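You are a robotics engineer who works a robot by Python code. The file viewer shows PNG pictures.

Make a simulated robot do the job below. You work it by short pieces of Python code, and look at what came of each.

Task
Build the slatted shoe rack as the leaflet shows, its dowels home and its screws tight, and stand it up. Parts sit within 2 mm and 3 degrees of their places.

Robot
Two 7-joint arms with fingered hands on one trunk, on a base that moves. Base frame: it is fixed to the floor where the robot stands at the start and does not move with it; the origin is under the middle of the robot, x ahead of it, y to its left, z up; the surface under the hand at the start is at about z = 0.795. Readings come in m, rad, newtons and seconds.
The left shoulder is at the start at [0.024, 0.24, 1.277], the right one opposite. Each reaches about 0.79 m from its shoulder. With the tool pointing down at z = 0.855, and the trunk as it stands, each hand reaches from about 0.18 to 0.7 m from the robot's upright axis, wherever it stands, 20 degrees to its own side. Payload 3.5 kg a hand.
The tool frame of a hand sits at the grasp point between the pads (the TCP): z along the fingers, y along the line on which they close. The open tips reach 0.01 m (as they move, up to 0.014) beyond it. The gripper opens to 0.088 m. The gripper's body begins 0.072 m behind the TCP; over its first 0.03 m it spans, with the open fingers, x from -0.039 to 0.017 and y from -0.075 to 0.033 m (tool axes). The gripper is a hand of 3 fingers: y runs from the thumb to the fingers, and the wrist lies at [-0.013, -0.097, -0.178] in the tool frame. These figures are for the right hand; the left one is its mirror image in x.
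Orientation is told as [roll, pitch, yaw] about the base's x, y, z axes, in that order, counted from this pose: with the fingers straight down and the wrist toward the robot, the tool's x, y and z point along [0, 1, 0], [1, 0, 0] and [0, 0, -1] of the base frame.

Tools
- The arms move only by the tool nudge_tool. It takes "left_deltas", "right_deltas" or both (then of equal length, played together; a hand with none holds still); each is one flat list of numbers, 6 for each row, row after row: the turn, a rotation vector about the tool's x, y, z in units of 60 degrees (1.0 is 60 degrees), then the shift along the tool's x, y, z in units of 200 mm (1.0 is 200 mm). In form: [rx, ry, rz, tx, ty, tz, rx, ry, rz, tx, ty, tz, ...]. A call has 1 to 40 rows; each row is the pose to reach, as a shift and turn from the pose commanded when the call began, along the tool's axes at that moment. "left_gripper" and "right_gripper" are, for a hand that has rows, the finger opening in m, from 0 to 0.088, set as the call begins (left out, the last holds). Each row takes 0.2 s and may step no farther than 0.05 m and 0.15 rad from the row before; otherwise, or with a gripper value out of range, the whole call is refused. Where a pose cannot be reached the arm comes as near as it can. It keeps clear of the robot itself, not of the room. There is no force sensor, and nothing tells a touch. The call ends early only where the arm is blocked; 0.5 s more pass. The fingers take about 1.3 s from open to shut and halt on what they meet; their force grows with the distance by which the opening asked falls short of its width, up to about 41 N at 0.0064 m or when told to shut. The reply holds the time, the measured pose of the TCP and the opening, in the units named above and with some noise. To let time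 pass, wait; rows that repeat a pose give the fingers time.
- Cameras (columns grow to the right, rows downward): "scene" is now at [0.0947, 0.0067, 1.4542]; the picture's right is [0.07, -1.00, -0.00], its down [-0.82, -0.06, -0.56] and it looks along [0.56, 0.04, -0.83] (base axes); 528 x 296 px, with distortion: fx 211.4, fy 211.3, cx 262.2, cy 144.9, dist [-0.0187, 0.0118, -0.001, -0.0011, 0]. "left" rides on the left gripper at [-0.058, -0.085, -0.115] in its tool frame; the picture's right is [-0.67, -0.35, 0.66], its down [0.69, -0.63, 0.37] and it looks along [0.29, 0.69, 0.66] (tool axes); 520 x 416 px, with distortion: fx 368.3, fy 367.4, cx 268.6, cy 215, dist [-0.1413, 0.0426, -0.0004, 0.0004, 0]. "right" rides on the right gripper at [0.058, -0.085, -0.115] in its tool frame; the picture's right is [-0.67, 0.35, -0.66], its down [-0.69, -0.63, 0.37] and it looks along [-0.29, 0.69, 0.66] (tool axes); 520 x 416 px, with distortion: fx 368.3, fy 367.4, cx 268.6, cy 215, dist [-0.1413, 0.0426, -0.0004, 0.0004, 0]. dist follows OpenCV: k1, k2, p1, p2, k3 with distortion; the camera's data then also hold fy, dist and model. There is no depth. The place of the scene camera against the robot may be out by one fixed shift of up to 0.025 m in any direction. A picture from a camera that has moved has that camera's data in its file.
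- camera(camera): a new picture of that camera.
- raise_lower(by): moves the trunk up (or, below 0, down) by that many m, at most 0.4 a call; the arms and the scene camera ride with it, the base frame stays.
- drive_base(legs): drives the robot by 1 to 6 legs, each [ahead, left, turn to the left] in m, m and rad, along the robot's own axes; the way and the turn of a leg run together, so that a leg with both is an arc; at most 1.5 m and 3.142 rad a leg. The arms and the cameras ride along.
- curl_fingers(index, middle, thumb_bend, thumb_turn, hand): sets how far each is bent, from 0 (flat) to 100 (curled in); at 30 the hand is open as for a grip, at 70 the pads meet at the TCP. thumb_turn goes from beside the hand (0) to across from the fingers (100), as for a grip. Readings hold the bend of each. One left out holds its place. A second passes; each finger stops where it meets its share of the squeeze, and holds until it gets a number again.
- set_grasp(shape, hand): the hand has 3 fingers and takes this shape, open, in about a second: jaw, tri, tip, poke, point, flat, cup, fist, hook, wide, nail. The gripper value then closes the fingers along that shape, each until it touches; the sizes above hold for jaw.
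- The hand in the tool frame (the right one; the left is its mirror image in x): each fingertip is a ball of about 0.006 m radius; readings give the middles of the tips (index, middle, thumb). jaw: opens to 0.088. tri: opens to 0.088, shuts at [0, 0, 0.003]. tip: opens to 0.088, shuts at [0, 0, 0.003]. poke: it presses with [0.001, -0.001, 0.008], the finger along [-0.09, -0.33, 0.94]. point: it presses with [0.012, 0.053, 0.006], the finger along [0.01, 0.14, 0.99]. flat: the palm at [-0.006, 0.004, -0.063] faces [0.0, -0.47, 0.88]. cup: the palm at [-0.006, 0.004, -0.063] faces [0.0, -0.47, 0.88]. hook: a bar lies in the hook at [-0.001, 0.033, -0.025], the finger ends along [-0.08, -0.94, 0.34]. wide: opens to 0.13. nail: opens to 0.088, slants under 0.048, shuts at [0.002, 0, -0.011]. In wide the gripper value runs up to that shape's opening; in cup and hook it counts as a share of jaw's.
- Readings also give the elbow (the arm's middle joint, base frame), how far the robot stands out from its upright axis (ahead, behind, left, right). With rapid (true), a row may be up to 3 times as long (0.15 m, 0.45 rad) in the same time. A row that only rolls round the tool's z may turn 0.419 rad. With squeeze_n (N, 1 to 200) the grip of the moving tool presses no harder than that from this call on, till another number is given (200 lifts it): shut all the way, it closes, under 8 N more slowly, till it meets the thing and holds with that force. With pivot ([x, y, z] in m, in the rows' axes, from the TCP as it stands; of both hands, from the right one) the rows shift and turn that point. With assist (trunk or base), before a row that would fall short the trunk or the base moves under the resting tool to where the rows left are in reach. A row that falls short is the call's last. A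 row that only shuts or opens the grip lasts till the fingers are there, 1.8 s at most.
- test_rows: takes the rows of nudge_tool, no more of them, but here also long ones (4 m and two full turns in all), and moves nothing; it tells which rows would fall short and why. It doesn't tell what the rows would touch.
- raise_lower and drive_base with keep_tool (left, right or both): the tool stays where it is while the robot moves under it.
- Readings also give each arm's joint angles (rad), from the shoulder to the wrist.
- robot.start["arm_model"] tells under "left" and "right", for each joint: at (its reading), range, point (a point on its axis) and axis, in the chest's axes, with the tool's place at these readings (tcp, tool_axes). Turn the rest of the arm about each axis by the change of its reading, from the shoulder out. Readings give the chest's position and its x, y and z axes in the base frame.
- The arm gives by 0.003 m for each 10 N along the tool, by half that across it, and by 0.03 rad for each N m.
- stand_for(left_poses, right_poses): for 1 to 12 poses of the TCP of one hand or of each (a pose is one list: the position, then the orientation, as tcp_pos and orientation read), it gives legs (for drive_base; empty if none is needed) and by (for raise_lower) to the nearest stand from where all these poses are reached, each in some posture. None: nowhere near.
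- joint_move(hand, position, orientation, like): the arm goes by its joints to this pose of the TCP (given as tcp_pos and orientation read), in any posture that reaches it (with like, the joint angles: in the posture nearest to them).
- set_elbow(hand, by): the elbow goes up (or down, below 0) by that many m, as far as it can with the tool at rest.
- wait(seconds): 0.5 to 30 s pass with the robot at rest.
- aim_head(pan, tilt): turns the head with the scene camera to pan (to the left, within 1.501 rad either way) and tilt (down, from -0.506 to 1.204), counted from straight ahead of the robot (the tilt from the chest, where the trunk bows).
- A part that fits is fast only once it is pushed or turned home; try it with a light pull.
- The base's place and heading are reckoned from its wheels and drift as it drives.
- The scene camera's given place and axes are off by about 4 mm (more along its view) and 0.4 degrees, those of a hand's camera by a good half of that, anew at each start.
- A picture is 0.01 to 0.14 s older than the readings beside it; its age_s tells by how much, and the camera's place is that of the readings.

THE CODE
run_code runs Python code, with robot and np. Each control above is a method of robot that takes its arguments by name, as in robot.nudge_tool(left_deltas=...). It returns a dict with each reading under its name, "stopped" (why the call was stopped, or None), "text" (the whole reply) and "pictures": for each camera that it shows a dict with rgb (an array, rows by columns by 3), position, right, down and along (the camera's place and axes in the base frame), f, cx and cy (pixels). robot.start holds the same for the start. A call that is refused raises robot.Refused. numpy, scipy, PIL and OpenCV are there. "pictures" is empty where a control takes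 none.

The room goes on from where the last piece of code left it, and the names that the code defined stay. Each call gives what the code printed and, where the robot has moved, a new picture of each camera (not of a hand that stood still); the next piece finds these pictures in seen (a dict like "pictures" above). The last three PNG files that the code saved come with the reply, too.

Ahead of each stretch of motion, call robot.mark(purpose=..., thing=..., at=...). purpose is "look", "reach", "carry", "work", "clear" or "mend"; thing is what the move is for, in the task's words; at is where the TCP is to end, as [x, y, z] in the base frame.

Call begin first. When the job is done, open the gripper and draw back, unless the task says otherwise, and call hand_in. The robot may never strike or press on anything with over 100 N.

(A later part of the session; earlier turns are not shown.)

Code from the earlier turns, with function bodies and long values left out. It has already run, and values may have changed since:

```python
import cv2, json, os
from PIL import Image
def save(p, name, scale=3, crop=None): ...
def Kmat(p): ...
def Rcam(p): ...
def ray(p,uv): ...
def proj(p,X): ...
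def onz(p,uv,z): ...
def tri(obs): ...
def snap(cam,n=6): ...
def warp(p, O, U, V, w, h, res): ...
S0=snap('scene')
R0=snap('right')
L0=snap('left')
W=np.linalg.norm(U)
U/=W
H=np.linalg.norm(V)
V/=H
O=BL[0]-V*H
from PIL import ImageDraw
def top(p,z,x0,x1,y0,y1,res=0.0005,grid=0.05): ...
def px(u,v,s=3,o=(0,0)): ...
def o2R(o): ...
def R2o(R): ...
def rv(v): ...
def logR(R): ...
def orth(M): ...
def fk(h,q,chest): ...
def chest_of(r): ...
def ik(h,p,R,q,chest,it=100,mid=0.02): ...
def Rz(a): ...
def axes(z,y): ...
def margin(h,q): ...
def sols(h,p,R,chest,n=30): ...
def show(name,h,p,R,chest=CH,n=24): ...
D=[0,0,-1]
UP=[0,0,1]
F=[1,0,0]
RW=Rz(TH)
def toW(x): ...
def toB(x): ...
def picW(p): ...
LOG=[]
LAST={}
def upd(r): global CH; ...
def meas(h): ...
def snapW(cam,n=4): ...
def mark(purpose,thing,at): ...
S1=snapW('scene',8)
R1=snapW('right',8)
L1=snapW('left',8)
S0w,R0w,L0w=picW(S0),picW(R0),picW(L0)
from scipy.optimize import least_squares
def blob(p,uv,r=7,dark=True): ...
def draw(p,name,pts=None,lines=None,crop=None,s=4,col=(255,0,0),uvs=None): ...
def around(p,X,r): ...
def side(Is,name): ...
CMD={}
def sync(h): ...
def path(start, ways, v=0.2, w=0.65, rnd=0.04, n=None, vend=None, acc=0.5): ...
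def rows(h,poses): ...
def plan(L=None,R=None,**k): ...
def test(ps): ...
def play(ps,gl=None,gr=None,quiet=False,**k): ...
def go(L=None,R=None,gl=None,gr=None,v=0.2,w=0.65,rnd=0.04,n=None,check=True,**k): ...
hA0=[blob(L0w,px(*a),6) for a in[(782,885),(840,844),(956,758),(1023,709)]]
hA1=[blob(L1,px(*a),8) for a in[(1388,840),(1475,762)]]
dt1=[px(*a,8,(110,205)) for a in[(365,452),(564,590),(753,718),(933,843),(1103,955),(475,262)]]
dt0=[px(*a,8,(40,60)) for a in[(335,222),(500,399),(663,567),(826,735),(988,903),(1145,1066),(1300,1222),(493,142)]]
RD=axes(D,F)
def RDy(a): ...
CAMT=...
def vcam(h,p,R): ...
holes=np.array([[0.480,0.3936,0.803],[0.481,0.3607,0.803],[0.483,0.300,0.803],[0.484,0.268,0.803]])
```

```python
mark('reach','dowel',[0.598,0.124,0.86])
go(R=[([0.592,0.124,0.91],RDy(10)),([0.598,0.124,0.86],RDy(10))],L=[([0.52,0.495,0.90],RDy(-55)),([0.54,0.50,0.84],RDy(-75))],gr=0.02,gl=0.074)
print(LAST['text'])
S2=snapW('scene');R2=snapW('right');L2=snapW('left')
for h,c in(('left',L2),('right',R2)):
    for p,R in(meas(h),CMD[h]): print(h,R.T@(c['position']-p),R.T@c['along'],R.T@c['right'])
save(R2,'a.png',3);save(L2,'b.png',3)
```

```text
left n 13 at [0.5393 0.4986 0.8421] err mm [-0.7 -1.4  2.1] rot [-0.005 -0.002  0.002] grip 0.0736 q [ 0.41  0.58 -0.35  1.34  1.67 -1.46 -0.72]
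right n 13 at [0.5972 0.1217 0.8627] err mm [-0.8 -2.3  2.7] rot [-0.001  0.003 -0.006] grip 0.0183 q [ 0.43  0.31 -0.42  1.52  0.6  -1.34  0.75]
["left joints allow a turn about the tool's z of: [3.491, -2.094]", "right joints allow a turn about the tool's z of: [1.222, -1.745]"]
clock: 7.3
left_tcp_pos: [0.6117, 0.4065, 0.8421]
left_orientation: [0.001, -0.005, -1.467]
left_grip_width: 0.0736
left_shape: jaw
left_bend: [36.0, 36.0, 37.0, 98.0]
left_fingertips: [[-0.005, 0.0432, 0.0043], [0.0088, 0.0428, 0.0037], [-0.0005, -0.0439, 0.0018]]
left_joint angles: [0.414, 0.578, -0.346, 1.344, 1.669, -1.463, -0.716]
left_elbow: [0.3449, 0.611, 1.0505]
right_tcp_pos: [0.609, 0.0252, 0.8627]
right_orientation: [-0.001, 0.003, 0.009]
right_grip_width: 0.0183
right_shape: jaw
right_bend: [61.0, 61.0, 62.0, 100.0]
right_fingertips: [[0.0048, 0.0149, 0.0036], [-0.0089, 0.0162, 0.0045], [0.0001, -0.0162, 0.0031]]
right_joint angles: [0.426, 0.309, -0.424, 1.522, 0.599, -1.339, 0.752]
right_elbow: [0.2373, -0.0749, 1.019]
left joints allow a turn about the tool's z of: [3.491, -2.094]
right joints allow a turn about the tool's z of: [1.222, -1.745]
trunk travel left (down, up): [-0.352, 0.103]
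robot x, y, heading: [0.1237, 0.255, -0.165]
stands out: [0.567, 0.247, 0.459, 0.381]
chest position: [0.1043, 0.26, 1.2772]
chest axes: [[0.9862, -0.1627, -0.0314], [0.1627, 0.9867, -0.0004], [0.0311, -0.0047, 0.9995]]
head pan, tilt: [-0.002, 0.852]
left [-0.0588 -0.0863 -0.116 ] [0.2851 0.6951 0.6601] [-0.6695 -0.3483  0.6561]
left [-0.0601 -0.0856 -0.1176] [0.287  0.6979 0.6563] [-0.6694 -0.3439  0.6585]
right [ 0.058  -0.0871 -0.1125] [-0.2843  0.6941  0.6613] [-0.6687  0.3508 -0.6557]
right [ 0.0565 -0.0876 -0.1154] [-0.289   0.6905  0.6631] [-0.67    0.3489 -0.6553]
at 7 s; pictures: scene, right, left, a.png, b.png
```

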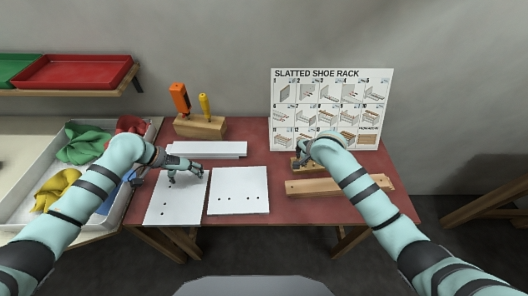

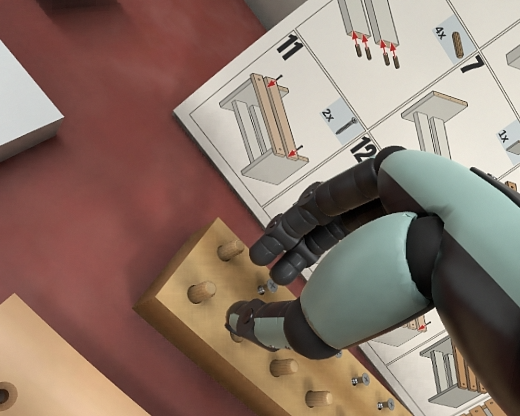

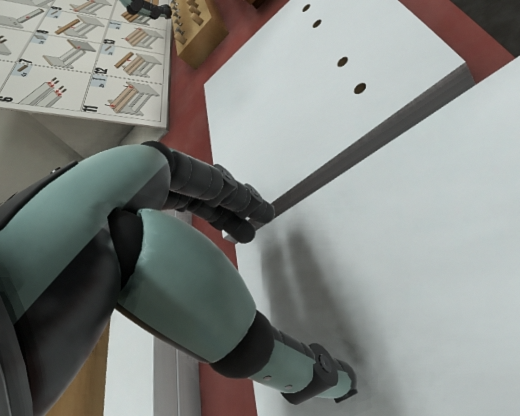

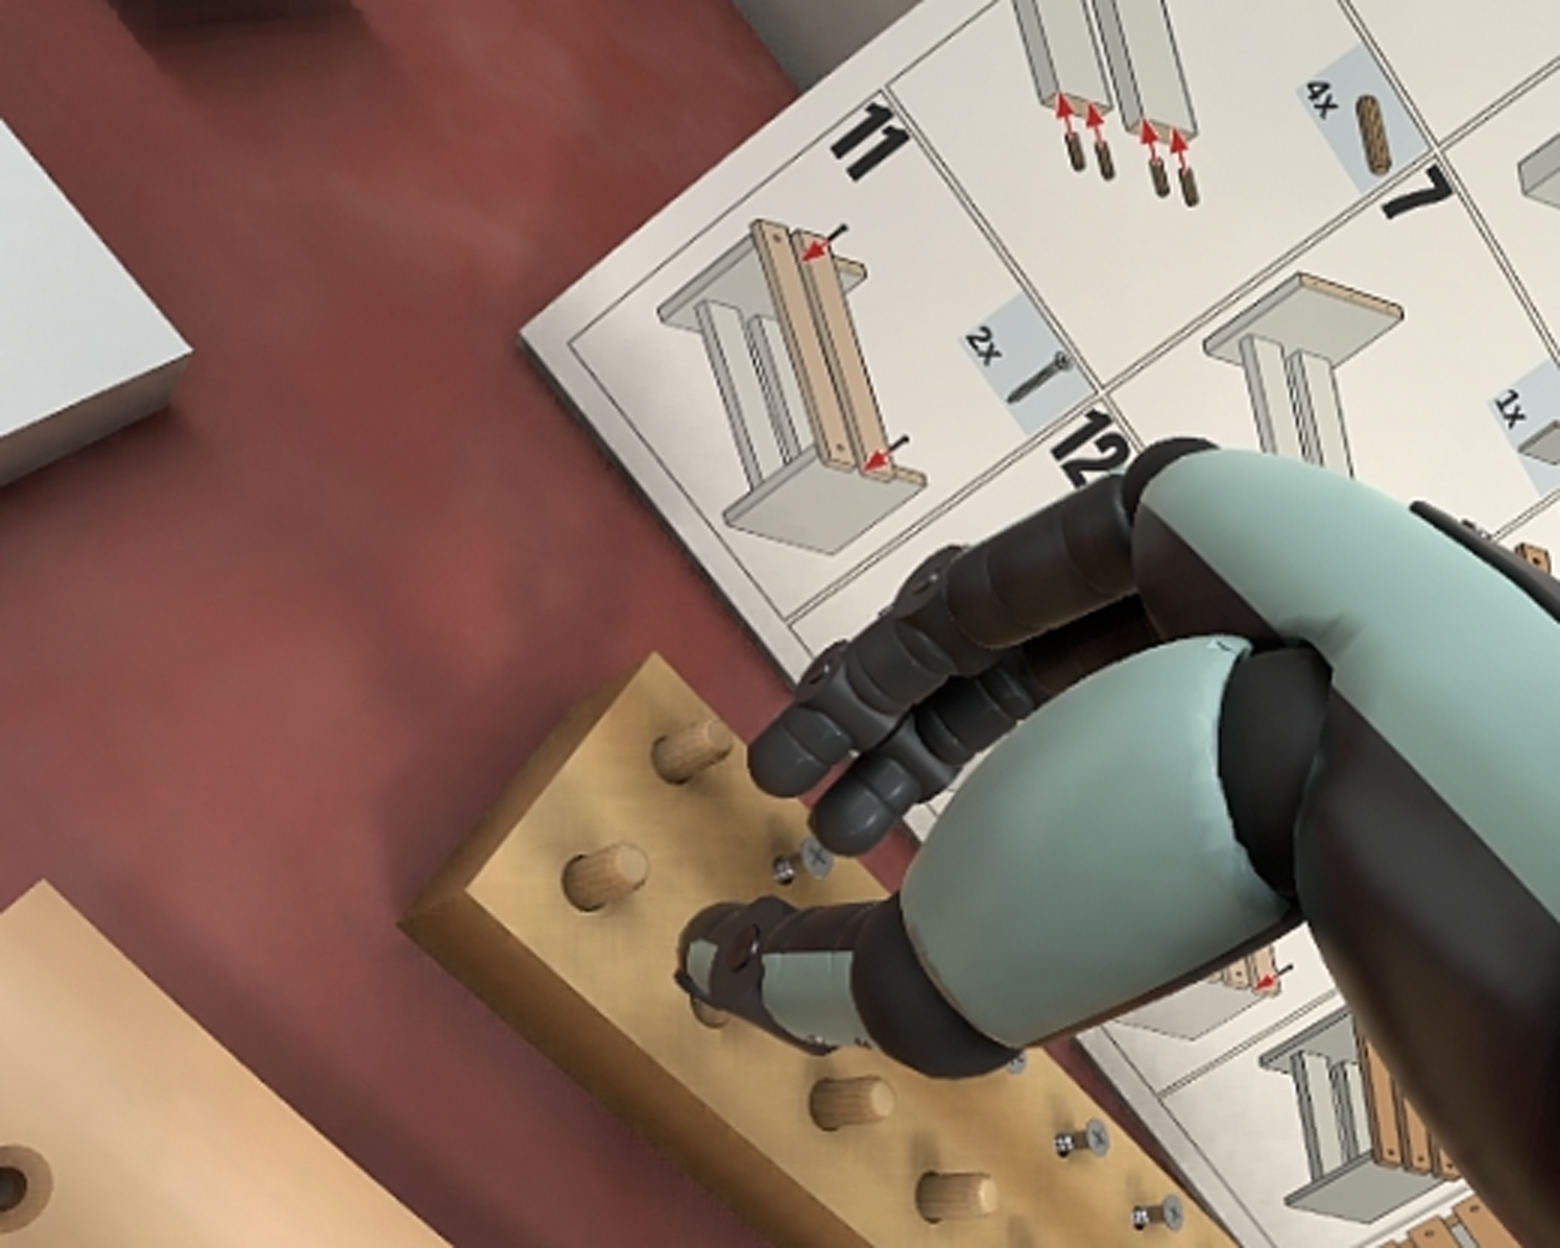

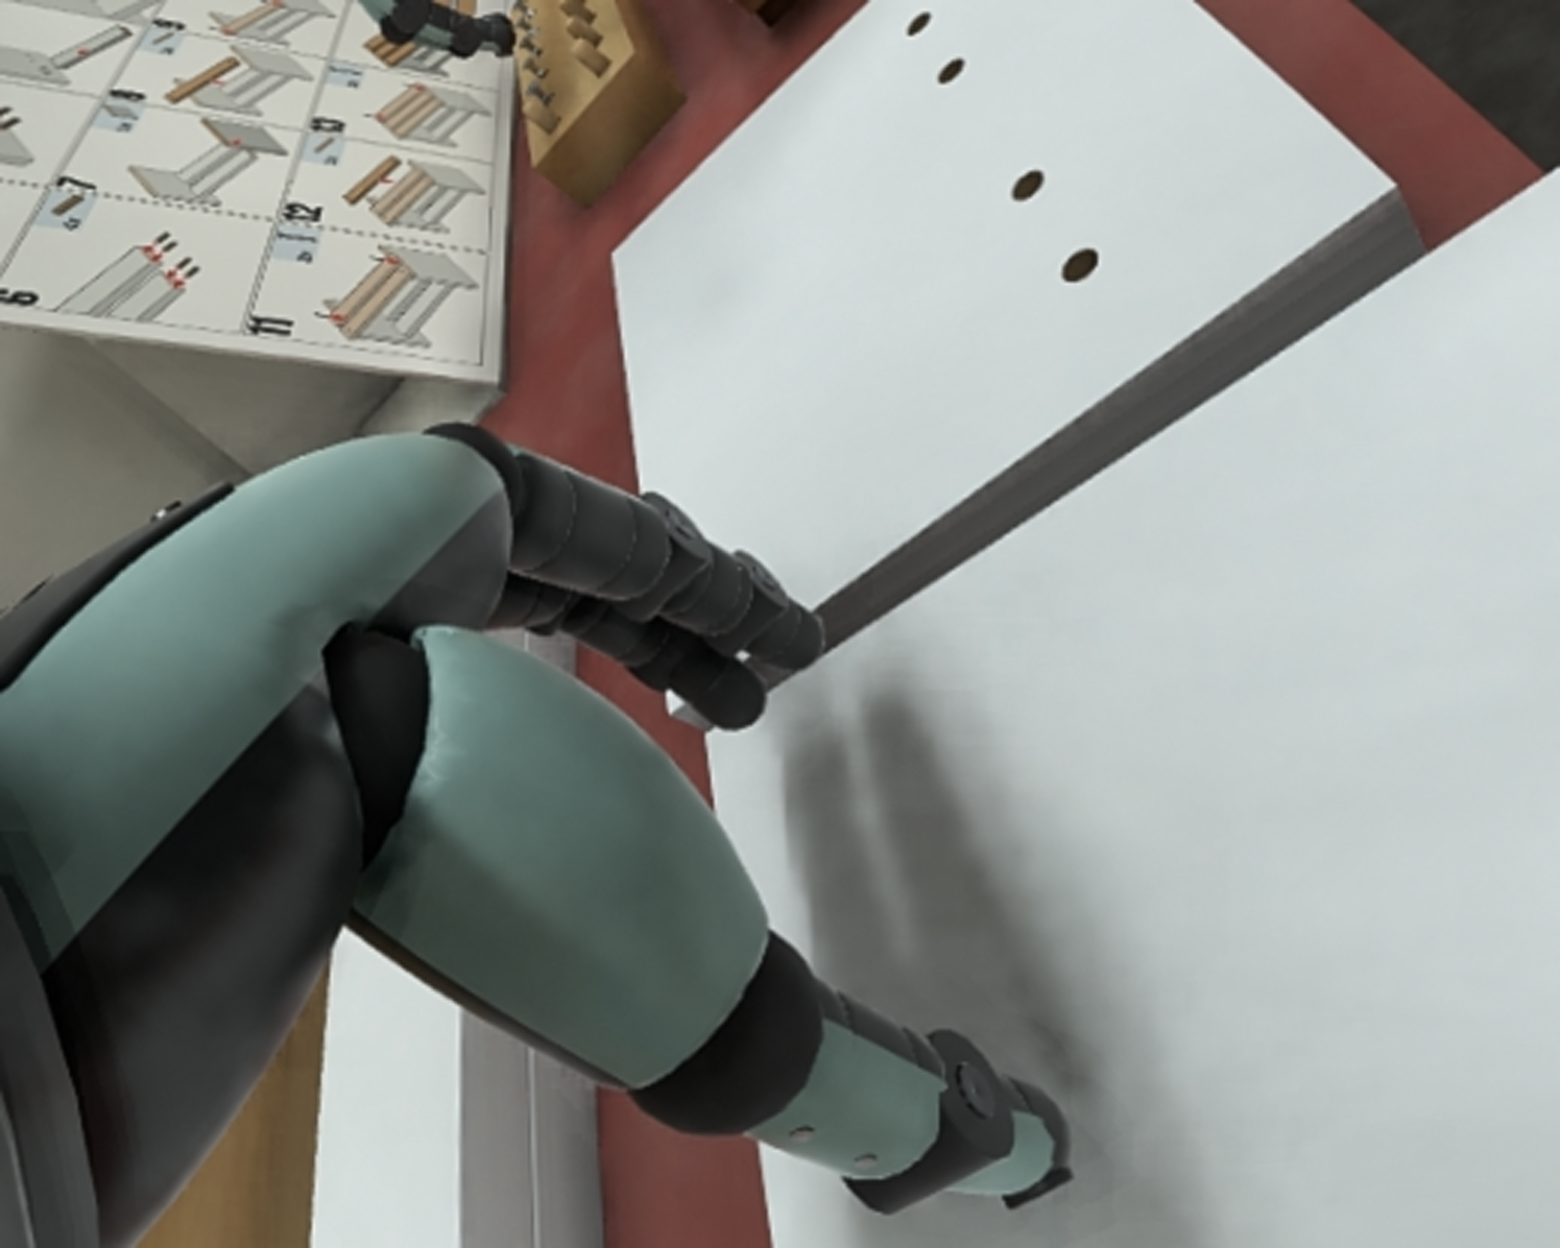

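```python
def corner(p,uv,w=3):
    g=cv2.GaussianBlur(p['rgb'].astype(np.float32).mean(2),(0,0),0.6)
    c=cv2.cornerSubPix(g,np.array([[uv]],np.float32),(w,w),(-1,-1),(3,40,1e-3))[0,0]
    return c if np.linalg.norm(c-uv)<1.0 else np.array(uv)
PIC={'L0':(L0w,'left',0),'R0':(R0w,'right',0),'S0':(S0w,'scene',0),'L1':(L1,'left',1),'R1':(R1,'right',1),'S1':(S1,'scene',1),'L2':(L2,'left',1),'R2':(R2,'right',1)}
OB=[]
def ob(pic,d,s=3,o=(0,0),sig=0.4):
    for k,a in d.items():
        uv=np.array(px(*a,s,o)); p=PIC[pic][0]; sg=sig
        if k[0]=='h':
            uv=blob(p,uv,{'L0':6,'L1':8,'L2':9,'S0':3,'S1':3}.get(pic,7)); sg=0.2
        OB.append((pic,k,uv,sg))
ob('L0',dict(AFR=(975,452),ANR=(1161,759),AFL=(674,707),hA1=(840,844),hA2=(956,758),hA3=(1023,709),HBL=(1101,262),LBL=(962,339),SFL=(1137,444),SNL=(1214,526),RFR=(777,401),RNR=(807,475),BNL=(464,1208),hB1=(512,1041),hB0=(517,1103),d0=(1175,259),d1=(1236,202),d2=(1296,145),d7=(1131,228),LIN=(962,315)))
ob('R0',dict(AFR=(66,62),LBL=(259,88),LIN=(283,92)))
ob('R0',dict(HBL=(459,86),HFL=(135,246),HFLb=(85,372),HFR=(1270,1404),HBR=(1472,1156),d0=(335,222),d1=(500,399),d2=(663,567),d3=(826,735),d4=(988,903),d5=(1145,1066),d6=(1300,1222),d7=(493,142),s0=(643,328),s1=(797,488),s2=(949,648),s3=(1099,808),s4=(1246,961),s5=(1387,1113)),8,(40,60))
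ob('R1',dict(HBL=(381,146),HFL=(157,514),HFLb=(73,574),d0=(365,452),d1=(564,590),d2=(753,718),d3=(933,843),d4=(1103,955),d7=(475,262),s0=(648,405),s1=(824,534),s2=(991,657),s3=(1150,766),s4=(1300,872)),8,(110,205))
ob('L1',dict(AFL=(1076,661),ANL=(1420,1057),AFR=(1475,259),BFR=(1009,674),BNR=(1337,1132),RFR=(1130,264),RNR=(1219,326),LBL=(1360,166),LIN=(1367,138),hA0=(1388,840),hA1=(1475,762),Y=(533,241),E=(343,354)))
ob('R2',dict(AFR=(193,349),LBL=(519,332),LIN=(569,343),HBL=(654,651),HFL=(466,889),HFLb=(397,920),SFL=(44,879),d0=(630,861),d7=(716,735),d2=(879,1097),d3=(985,1191),s0=(817,858),s2=(1098,1137),s3=(1172,1211)))
ob('L2',dict(AFR=(612,254),ANL=(1396,186),hA0=(1079,265),hA1=(1027,185),hA2=(950,71),hA3=(918,23),LIN=(481,363)))
ob('S1',dict(AFL=(463,564),AFR=(731,555),ANL=(436,794),ANR=(746,783),hA0=(495,719),hA1=(545,718),hA2=(639,714),hA3=(689,713),hB0=(201,749),hB1=(216,703),BFR=(435,542),BNR=(387,802),BNL=(106,802),RFR=(635,430),RNR=(635,489),SFL=(823,627),SNL=(836,696),HBL=(852,510),Y=(412,197),E=(283,151),LBL=(751,477)),5,(120,55))
ob('S0',dict(AFR=(571,541),ANR=(506,723),hA2=(440,653),hA3=(481,659),RFR=(523,422),RNR=(501,473),SFL=(613,612),SNL=(600,655),HBL=(688,524),Y=(339,166),E=(232,101),LBL=(620,487)),5,(120,10))
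I1=draw(R1,'a.png',s=3)
def corr(p,c,dr=None):
    q=dict(p); M=Rcam(p); pos=p['position']+M@c[:3]; M=M@rv(c[3:6])
    if dr is not None:
        Q=Rz(dr[2]); pos=Q@pos+[dr[0],dr[1],0]; M=Q@M
    q.update(position=pos,right=M[:,0],down=M[:,1],along=M[:,2]); return q
def BA(OB,PIC,verbose=True,sp=0.0005,sr=0.0012):
    names=[k for k in dict.fromkeys(o[1] for o in OB) if sum(o[1]==k for o in OB)>1]
    pics=list(PIC); cams=['left','right','scene']
    X0=np.array([tri([(PIC[o[0]][0],o[2]) for o in OB if o[1]==k])[0] for k in names])
    def unpack(x):
        C={c:x[6*i:6*i+6] for i,c in enumerate(cams)}; dr=x[18:21]; N=x[21:21+6*len(pics)].reshape(-1,6); X=x[21+6*len(pics):].reshape(-1,3); return C,dr,N,X
    def f(x):
        C,dr,N,X=unpack(x); r=[]
        for i,k in enumerate(pics):
            p,c,st=PIC[k]; q=corr(p,C[c]+N[i],dr if st==0 else None)
            os_=[o for o in OB if o[0]==k and o[1] in names]
            if os_: r.append(((proj(q,X[[names.index(o[1]) for o in os_]])-np.array([o[2] for o in os_]))/np.array([o[3] for o in os_])[:,None]).ravel())
        r+=[C['left']/([.0015]*3+[.003]*3),C['right']/([.0015]*3+[.003]*3),C['scene']/([.02]*3+[.006]*3),dr/0.01,(N/([sp]*3+[sr]*3)).ravel()]
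        return np.concatenate(r)
    s=least_squares(f,np.r_[np.zeros(21+6*len(pics)),X0.ravel()],loss='soft_l1',f_scale=2,x_scale=1e-3)
    C,dr,N,X=unpack(s.x)
    if verbose:
        print('rms',np.sqrt(np.mean(s.fun**2)),'drift',dr)
        sd=np.sqrt(np.diag(np.linalg.inv(s.jac.T@s.jac)))
        for i,c in enumerate(cams): print(c,(C[c]*1e3).round(1),(sd[6*i:6*i+6]*1e3).round(1))
        for k,n in zip(pics,N): print(k,(n*1e3).round(1))
    return C,dr,dict(zip(pics,N)),dict(zip(names,X))
C,DR,NZ,PT=BA(OB,PIC)
for k,x in PT.items(): print(k,x)
```

```text
rms 2.7496657980690964 drift [0.0018 0.0019 0.0028]
left [ 0.4 -2.1  1.5  0.   4.1 -5.6] [1.  1.1 1.2 2.4 2.3 2.6]
right [-1.9 -0.7 -2.4  3.1 -1.2  5. ] [1.2 1.2 1.3 2.5 2.3 2.7]
scene [20.3  7.5 15.3 -7.2  0.3 -0.5] [3.4 3.3 2.6 4.2 4.4 3.1]
L0 [ 0.1  0.   0.1 -0.5  0.4 -0.6]
R0 [-0.2 -0.1  0.3 -0.4 -0.1  0.3]
S0 [ 0.1  0.2 -0.  -0.8  0.4  0.1]
L1 [-0.1 -0.1 -0.   0.6 -0.   0.1]
R1 [ 0.1 -0.3 -1.1  0.4  0.2  0.1]
S1 [-0.1 -0.2  0.   0.6 -0.4 -0.1]
L2 [ 0.  -0.1  0.1 -0.1  0.1 -0.1]
R2 [-0.   0.3  0.3  0.5 -0.3  0.2]
AFR [0.6048 0.2382 0.812 ]
ANR [0.4355 0.2305 0.8141]
AFL [0.5978 0.4273 0.8124]
hA1 [0.4795 0.3581 0.8127]
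hA2 [0.4817 0.2985 0.8127]
hA3 [0.4831 0.2667 0.8124]
HBL [0.6341 0.1499 0.8233]
LBL [0.683  0.221  0.7993]
SFL [0.531  0.1787 0.8358]
SNL [0.481  0.1739 0.8391]
RFR [0.7055 0.3091 0.8294]
RNR [0.6502 0.3086 0.8269]
BNL [0.4246 0.6216 0.8114]
hB1 [0.4914 0.5728 0.8116]
hB0 [0.4583 0.5736 0.8111]
d0 [0.5923 0.1299 0.8362]
d1 [0.5955 0.0999 0.8364]
d2 [0.5989 0.0708 0.8364]
d7 [0.6216 0.1335 0.8366]
LIN [0.686  0.2121 0.8063]
HFL [0.5756 0.1426 0.8231]
HFLb [0.5763 0.1426 0.7948]
d3 [0.6028 0.0413 0.8362]
d4 [0.6055 0.0114 0.8371]
s0 [0.6258 0.1034 0.832 ]
s1 [0.6289 0.0739 0.8329]
s2 [0.6138 0.0404 0.8556]
s3 [0.6192 0.0129 0.8528]
s4 [ 0.6396 -0.0148  0.8322]
ANL [0.4281 0.4208 0.8125]
BFR [0.6146 0.4501 0.8117]
BNR [0.4259 0.4512 0.8087]
hA0 [0.4783 0.3899 0.8127]
Y [0.7837 0.4584 0.9879]
E [0.7998 0.5436 1.0159]
at 7 s; pictures: a.png
```

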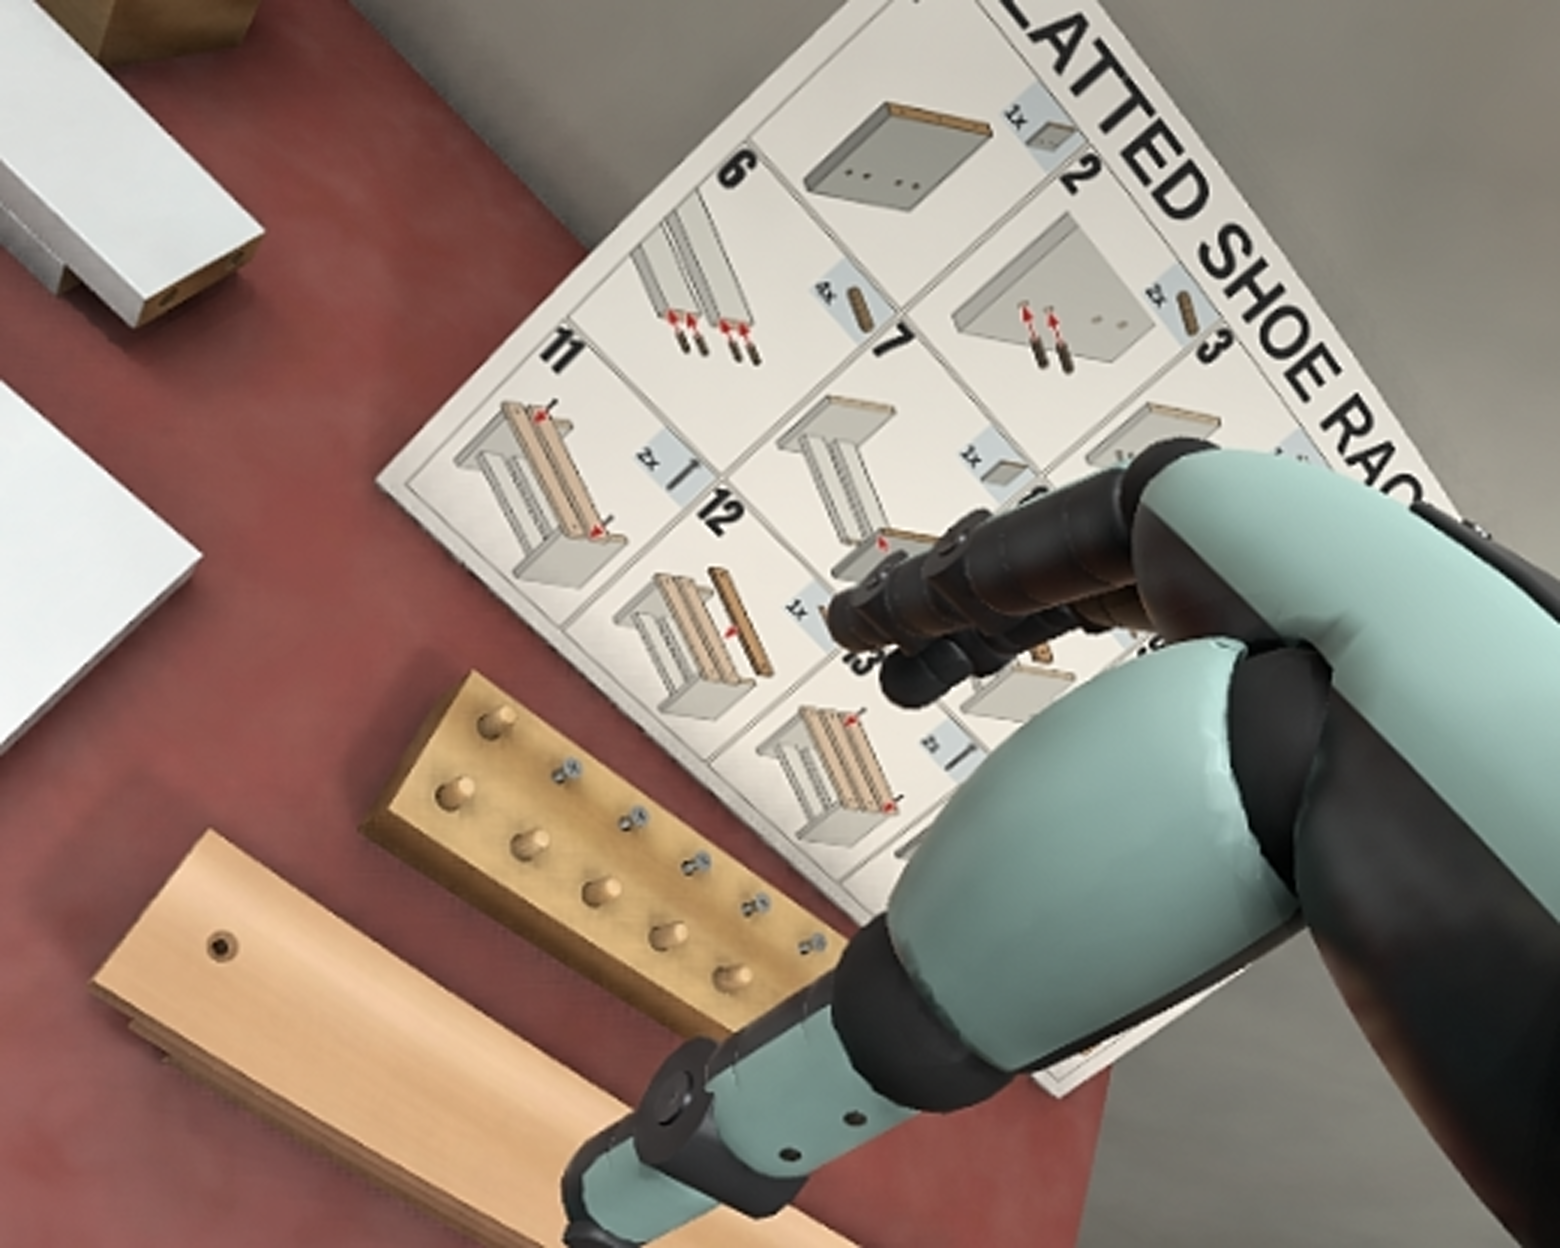

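```python
OB=[(a,({'s2':'s3','s3':'s4'}.get(k,k) if a=='R2' else k),uv,s) for a,k,uv,s in OB]
ob('R1',dict(AFR=(203,555),LBL=(376,480),LIN=(405,483),RFR=(265,231),RNR=(145,298),SFL=(209,827),SNL=(90,982),sh=(220,945)))
ob('L0',dict(sh=(1220,439)))
C,DR,NZ,PT=BA(OB,PIC)
for k,x in PT.items(): print(k,x)
for a,k,uv,s in OB:
    if k in PT:
        p,c,st=PIC[a]; e=proj(corr(p,C[c]+NZ[a],DR if st==0 else None),PT[k])[0]-uv
        if np.linalg.norm(e)>0.8: print('res',a,k,e)
def cal(p,c): return corr(p,C[c])
def circ(c,n,r,k=24):
    n=np.array(n,float); n/=np.linalg.norm(n); a=np.cross(n,[1,0,0] if abs(n[0])<.9 else [0,1,0]); a/=np.linalg.norm(a); b=np.cross(n,a); t=np.linspace(0,2*np.pi,k+1)
    return np.array(c)+r*(np.cos(t)[:,None]*a+np.sin(t)[:,None]*b)
Is=[]
for h,p in(('right',R2),('left',L2)):
    m=meas(h); T=m[0]+np.array(LAST[h+'_fingertips'])@m[1].T; q=cal(p,h)
    Is.append(draw(q,None,pts=T,lines=[circ(t,t-q['position'],0.006) for t in T],crop=(200,180,380,416),s=5))
side(Is,'a.png')
```

```text
rms 0.7040743692816098 drift [0.0012 0.0019 0.0017]
left [-0.  -2.   1.3  0.6  4.9 -5.3] [1.  1.  1.1 2.3 2.3 2.5]
right [-1.6 -0.2 -1.8  4.1 -0.8  3.8] [1.2 1.1 1.2 2.6 2.2 2.5]
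scene [19.9  7.7 14.4 -6.8  1.1  0. ] [3.4 3.3 2.5 4.1 4.4 3.1]
L0 [-0.   0.   0.1 -0.5  0.1 -0.7]
R0 [-0.  -0.   0.2 -0.1  0.   0.9]
S0 [ 0.   0.2 -0.  -0.9  0.2  0. ]
L1 [-0.1 -0.2 -0.1  0.9  0.1  0.1]
R1 [-0.1 -0.3 -0.5  1.2 -0.3 -0.7]
S1 [-0.  -0.2  0.   0.6 -0.2 -0. ]
L2 [ 0.1 -0.   0.1 -0.2  0.3 -0.1]
R2 [-0.   0.3  0.1 -0.4  0.2  0.3]
AFR [0.6051 0.2375 0.8116]
ANR [0.4354 0.2303 0.8138]
AFL [0.5982 0.4272 0.8122]
hA1 [0.4795 0.358  0.8126]
hA2 [0.4817 0.2983 0.8126]
hA3 [0.483  0.2665 0.8123]
HBL [0.635  0.1492 0.8224]
LBL [0.6835 0.2203 0.7989]
SFL [0.5314 0.1781 0.8351]
SNL [0.4822 0.1741 0.837 ]
RFR [0.7061 0.3086 0.829 ]
RNR [0.6494 0.3086 0.8281]
BNL [0.425  0.6218 0.8112]
hB1 [0.4918 0.573  0.8114]
hB0 [0.4587 0.5738 0.811 ]
d0 [0.5931 0.1292 0.8354]
d1 [0.5965 0.0992 0.8351]
d2 [0.5996 0.0699 0.8357]
d7 [0.6224 0.1328 0.8358]
LIN [0.6864 0.2114 0.8059]
HFL [0.5763 0.1418 0.8221]
HFLb [0.577  0.1418 0.7938]
d3 [0.6034 0.0404 0.8356]
d4 [0.6071 0.0104 0.8353]
s0 [0.6266 0.1026 0.8312]
s1 [0.6303 0.0732 0.8313]
s2 [0.6335 0.0435 0.8314]
s3 [0.6376 0.0137 0.831 ]
s4 [ 0.6414 -0.0159  0.8305]
ANL [0.4281 0.4209 0.8124]
BFR [0.6151 0.4499 0.8114]
BNR [0.4259 0.4512 0.8089]
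hA0 [0.4783 0.3898 0.8126]
Y [0.7847 0.4582 0.9879]
E [0.801  0.5437 1.0158]
sh [0.5079 0.1559 0.8386]
res L0 SFL [ 0.7876 -0.5138]
res L0 RNR [-0.8179 -0.8573]
res L0 LIN [1.45   0.5048]
res R0 AFR [ 0.677  -0.4632]
res L1 LIN [ 0.0239 -0.89  ]
res S0 SNL [0.1994 2.1178]
at 7 s; pictures: a.png
```

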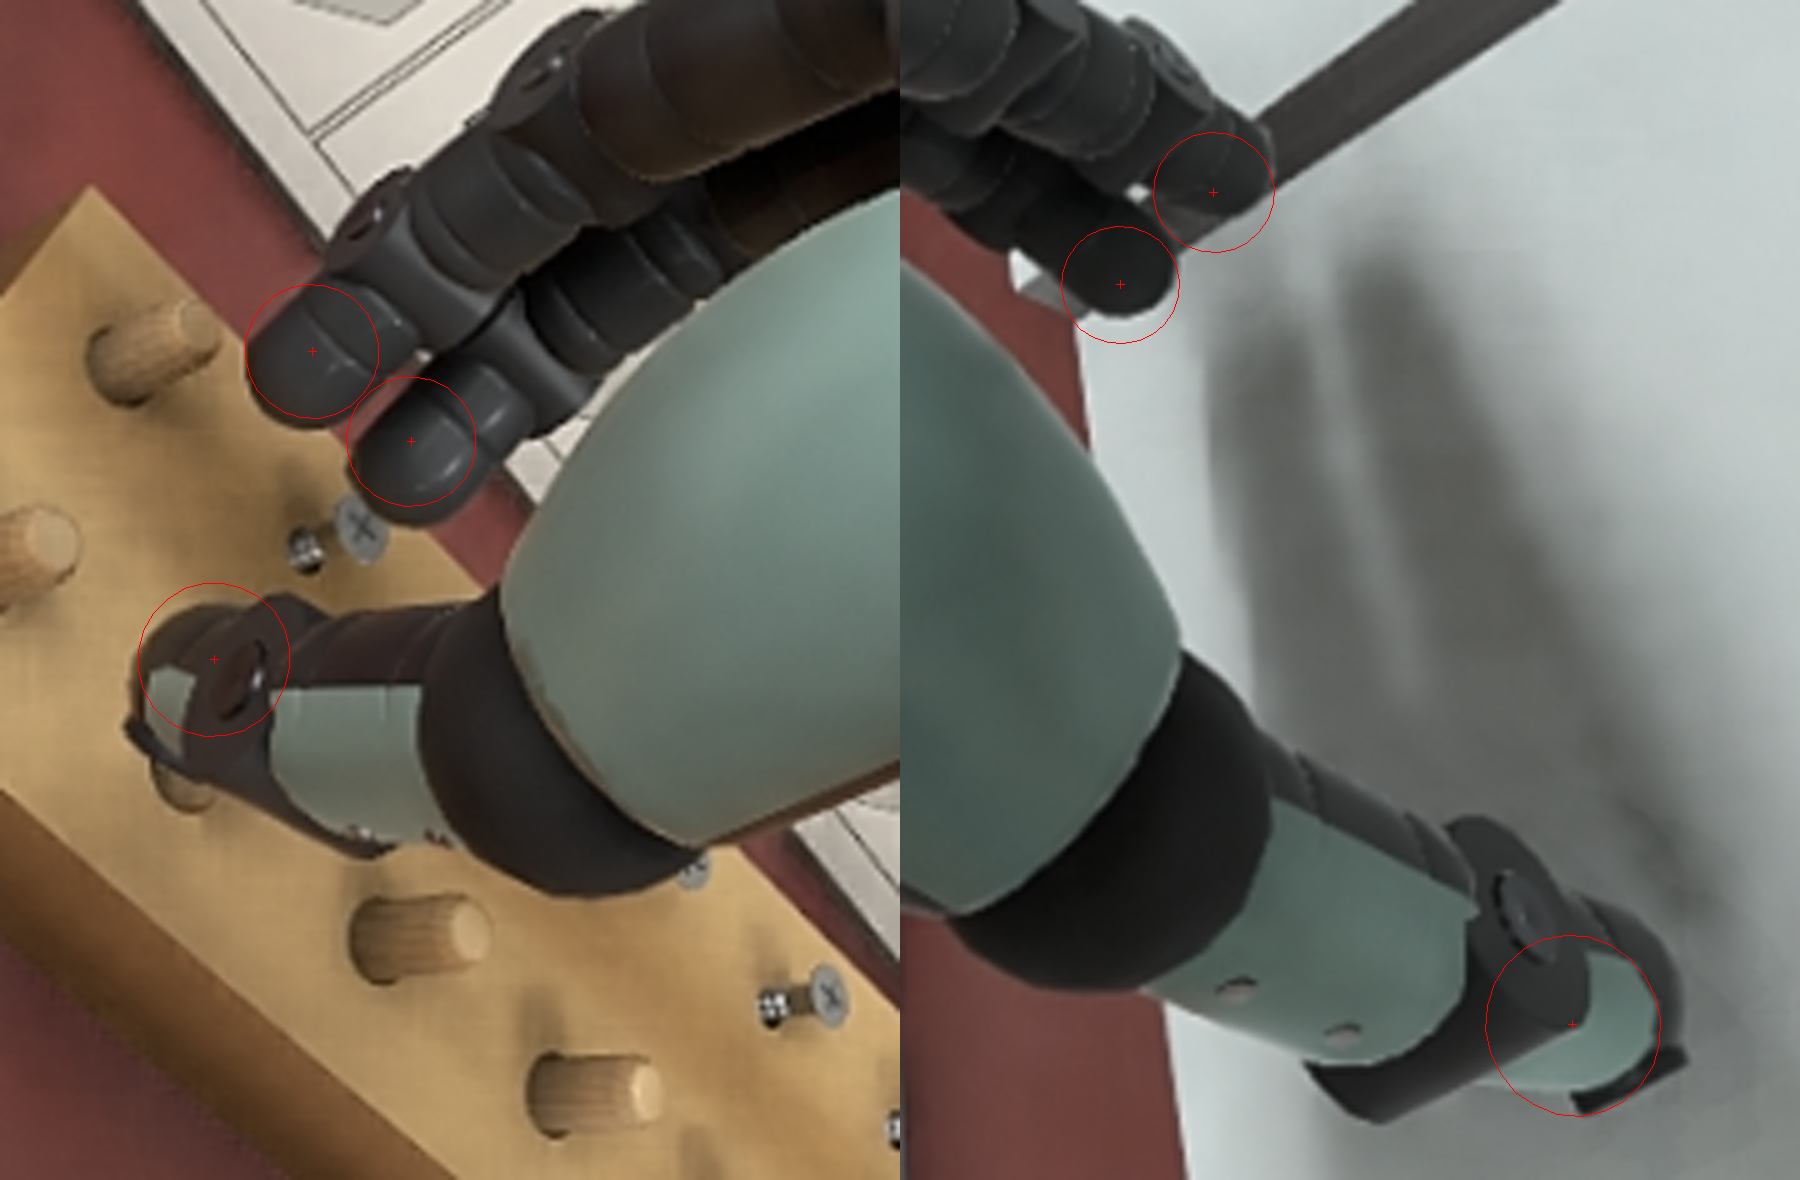

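```python
def given_in_tool(h,pairs):
    ts=[];Ms=[]
    for r,c in pairs:
        p=toW(r[h+'_tcp_pos']);R=RW.T@o2R(r[h+'_orientation']); ts.append(R.T@(c['position']-p)); Ms.append(R.T@Rcam(c))
    return np.mean(ts,0),orth(np.mean(Ms,0))
GT={'left':given_in_tool('left',[(LOG[0],L0w),(LOG[1],L1),(LOG[2],L1),(LOG[3],L2)]),'right':given_in_tool('right',[(LOG[0],R0w),(LOG[1],R1),(LOG[2],R1),(LOG[3],R2)])}
print(GT)
# fingertip ball centres seen in pictures
FT={'right':[(LOG[0]['right_fingertips'][0],px(860,619)),(LOG[0]['right_fingertips'][1],px(912,677)),(LOG[3]['right_fingertips'][0],px(310,366,5,(200,180))),(LOG[3]['right_fingertips'][1],px(412,463,5,(200,180))),(LOG[3]['right_fingertips'][2],px(210,680,5,(200,180)))],
    'left':[(LOG[0]['left_fingertips'][0],px(775,614)),(LOG[0]['left_fingertips'][1],px(722,672)),(LOG[3]['left_fingertips'][0],px(316,168,5,(200,180))),(LOG[3]['left_fingertips'][1],px(216,260,5,(200,180))),(LOG[3]['left_fingertips'][2],px(695,1005,5,(200,180)))]}
XT={}
for h in GT:
    t,M=GT[h]; t2=t+M@C[h][:3]; M2=M@rv(C[h][3:])
    def f(x):
        q=dict(R2); q.update(position=t2+M2@x,right=M2[:,0],down=M2[:,1],along=M2[:,2])
        return np.r_[((proj(q,[a for a,b in FT[h]])-[b for a,b in FT[h]])/1.0).ravel(),x/0.0012]
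    s=least_squares(f,np.zeros(3),x_scale=1e-3); print(h,s.x*1e3,s.fun.round(1)); XT[h]=(t2+M2@s.x,M2); print(XT[h][0])
def tool_of(q,h):
    t,M=XT[h]; R=Rcam(q)@M.T; return q['position']-R@t,R
for h,a,b in(('left',L1,L2),('right',R1,R2)):
    t1=tool_of(cal(a,h),h); t2=tool_of(cal(b,h),h); print(h,t1[0],logR(t1[1]@RD.T),t2[0],CMD[h][0],logR(t2[1]@CMD[h][1].T))
```

```text
{'left': (array([-0.0592, -0.088 , -0.1145]), array([[-0.6693,  0.6861,  0.2851],
       [-0.3485, -0.6288,  0.6951],
       [ 0.6562,  0.3659,  0.6599]])), 'right': (array([ 0.0558, -0.0868, -0.1126]), array([[-0.67  , -0.6853, -0.2855],
       [ 0.3488, -0.6301,  0.6938],
       [-0.6553,  0.3653,  0.6612]]))}
left [-2.4148  0.8796  1.8227] [-0.7 -0.1 -0.5 -0.5  0.8  0.4  1.9  0.8 -1.6 -0.3 -2.   0.7  1.5]
[-0.0574 -0.0843 -0.1144]
right [-1.4188 -2.9353  0.0961] [ 0.8 -0.4 -0.4 -0.6 -0.3  0.6 -0.7 -0.9  0.1  0.2 -1.2 -2.4  0.1]
[ 0.0605 -0.0871 -0.1128]
left [0.4483 0.4367 1.0213] [-0.0006  0.0028 -0.0032] [0.537  0.4979 0.8435] [0.54 0.5  0.84] [-0.0046 -0.002   0.0019]
right [0.5075 0.1227 1.0335] [-0.0012  0.0022 -0.0054] [0.5957 0.1208 0.8625] [0.598 0.124 0.86 ] [-0.0024  0.0031 -0.0033]
at 7 s; pictures: none, as the robot has not moved
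```

```python
def look(h,n=4): return cal(snapW(h,n),h)
def pose(h): return tool_of(look(h,1),h)
def resync(h):
    a=pose(h); old=CMD.get(h); CMD[h]=a
    if old is not None: print(h,'actual-cmd mm',((a[0]-old[0])*1e3).round(1),'mrad',(logR(a[1]@old[1].T)*1e3).round(1))
    return a
resync('right')
q=cal(R2,'right'); d0=onz(q,px(630,861),0.8354)[0]; print(d0)
Rg=RDy(10); DOW=np.array([-0.0015,0.001,-0.0007])   # dowel top in the tool frame
tg=d0-Rg@DOW; print(tg)
mark('reach','dowel',tg)
go(R=[(tg+[0,0,0.012],Rg),(tg,Rg)],v=0.06)
R3=look('right'); a=tool_of(R3,'right'); print(a[0],a[0]-tg,logR(a[1]@Rg.T))
T=a[0]+np.array(LAST['right_fingertips'])@a[1].T
draw(R3,'a.png',pts=np.r_[T,[d0]],lines=[circ(t,t-R3['position'],0.006) for t in T]+[circ(d0,UP,0.003),circ(d0-[0,0,0.0132],UP,0.004)],crop=(180,210,340,370),s=7)
```

```text
right actual-cmd mm [-2.3 -3.2  2.5] mrad [-2.4  3.1 -3.3]
[0.5932 0.1295 0.8354]
[0.592  0.1308 0.8347]
right n 6 at [0.5932 0.133  0.8349] err mm [1.2 2.2 0.2] rot [ 0.005 -0.003  0.005] grip 0.0183 q [ 0.41  0.29 -0.46  1.45  0.53 -1.22  0.73]
["right joints allow a turn about the tool's z of: [1.047, -1.745]"]
[0.5923 0.1303 0.834 ] [ 0.0003 -0.0005 -0.0007] [ 0.0057 -0.0041  0.0059]
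at 10 s; pictures: scene, right, a.png
```

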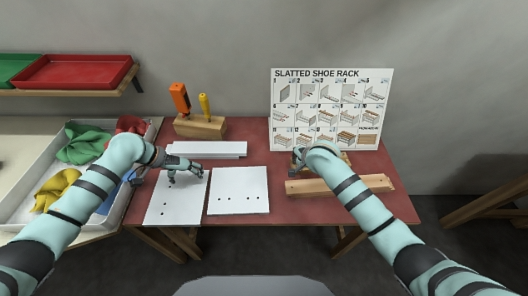

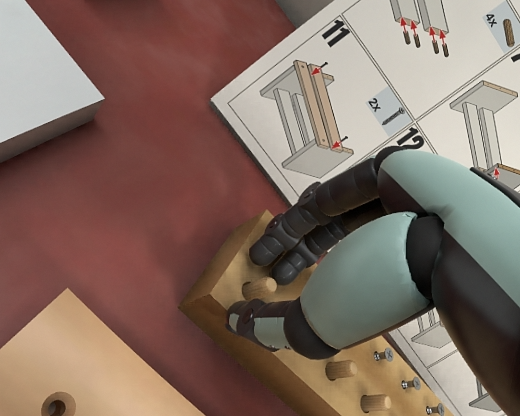

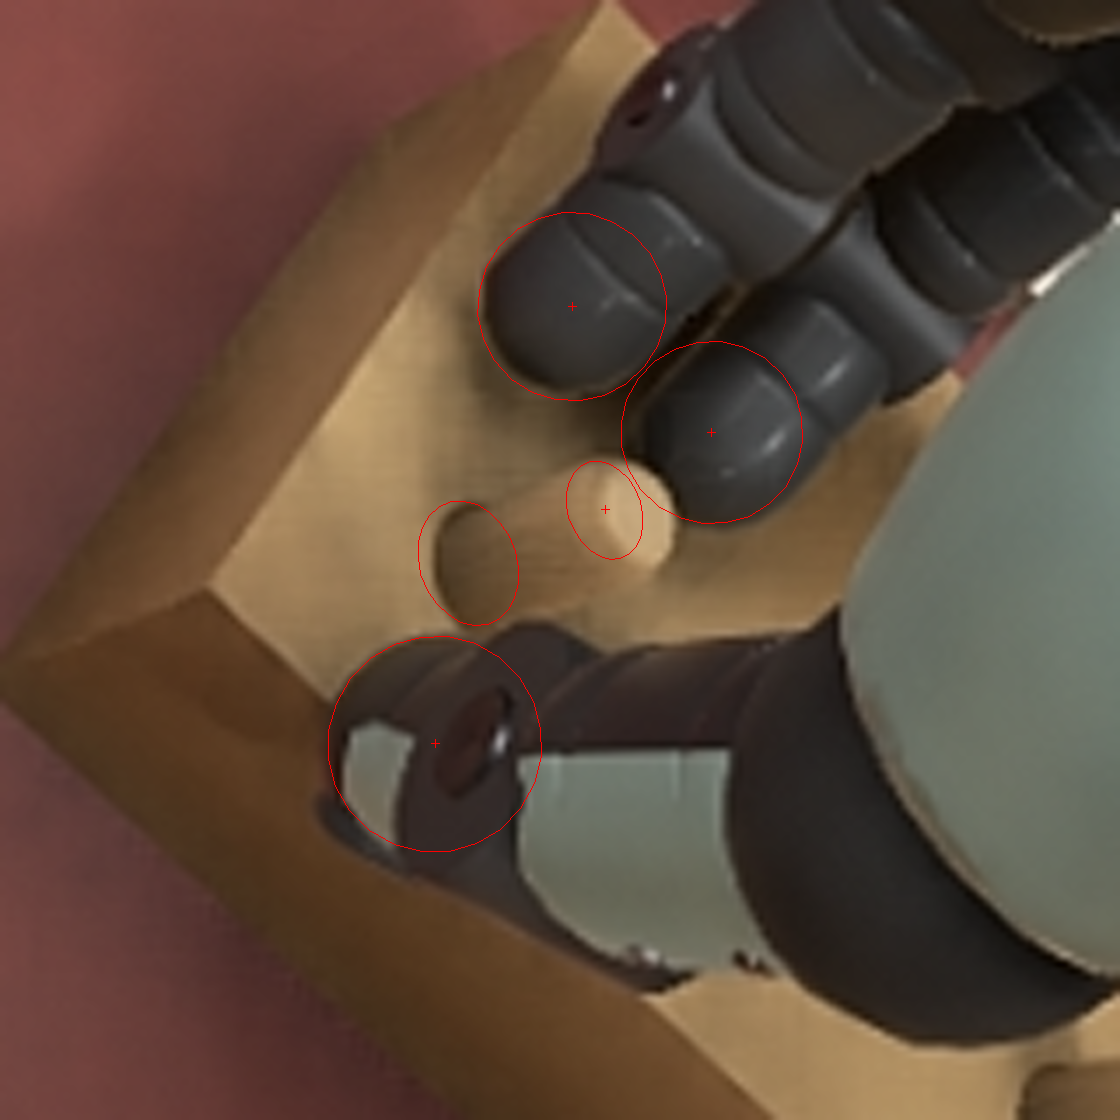

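```python
ks=['AFR','LBL','LIN','HBL','HFL','HFLb','SFL','sh','d0','d2','d3','s2','s3','s4']
draw(R3,'a.png',pts=[PT[k] for k in ks],s=3)
draw(cal(R2,'right'),'b.png',pts=[PT[k] for k in ks],s=3)
print(robot.camera(camera='right')['pictures']['right']['position'],seen['right']['position'],LAST['right_tcp_pos'])
```

```text
[0.5184 0.0909 0.9466] [0.5184 0.0908 0.9466] [0.6068, 0.037, 0.8349]
at 13 s; pictures: a.png, b.png
```

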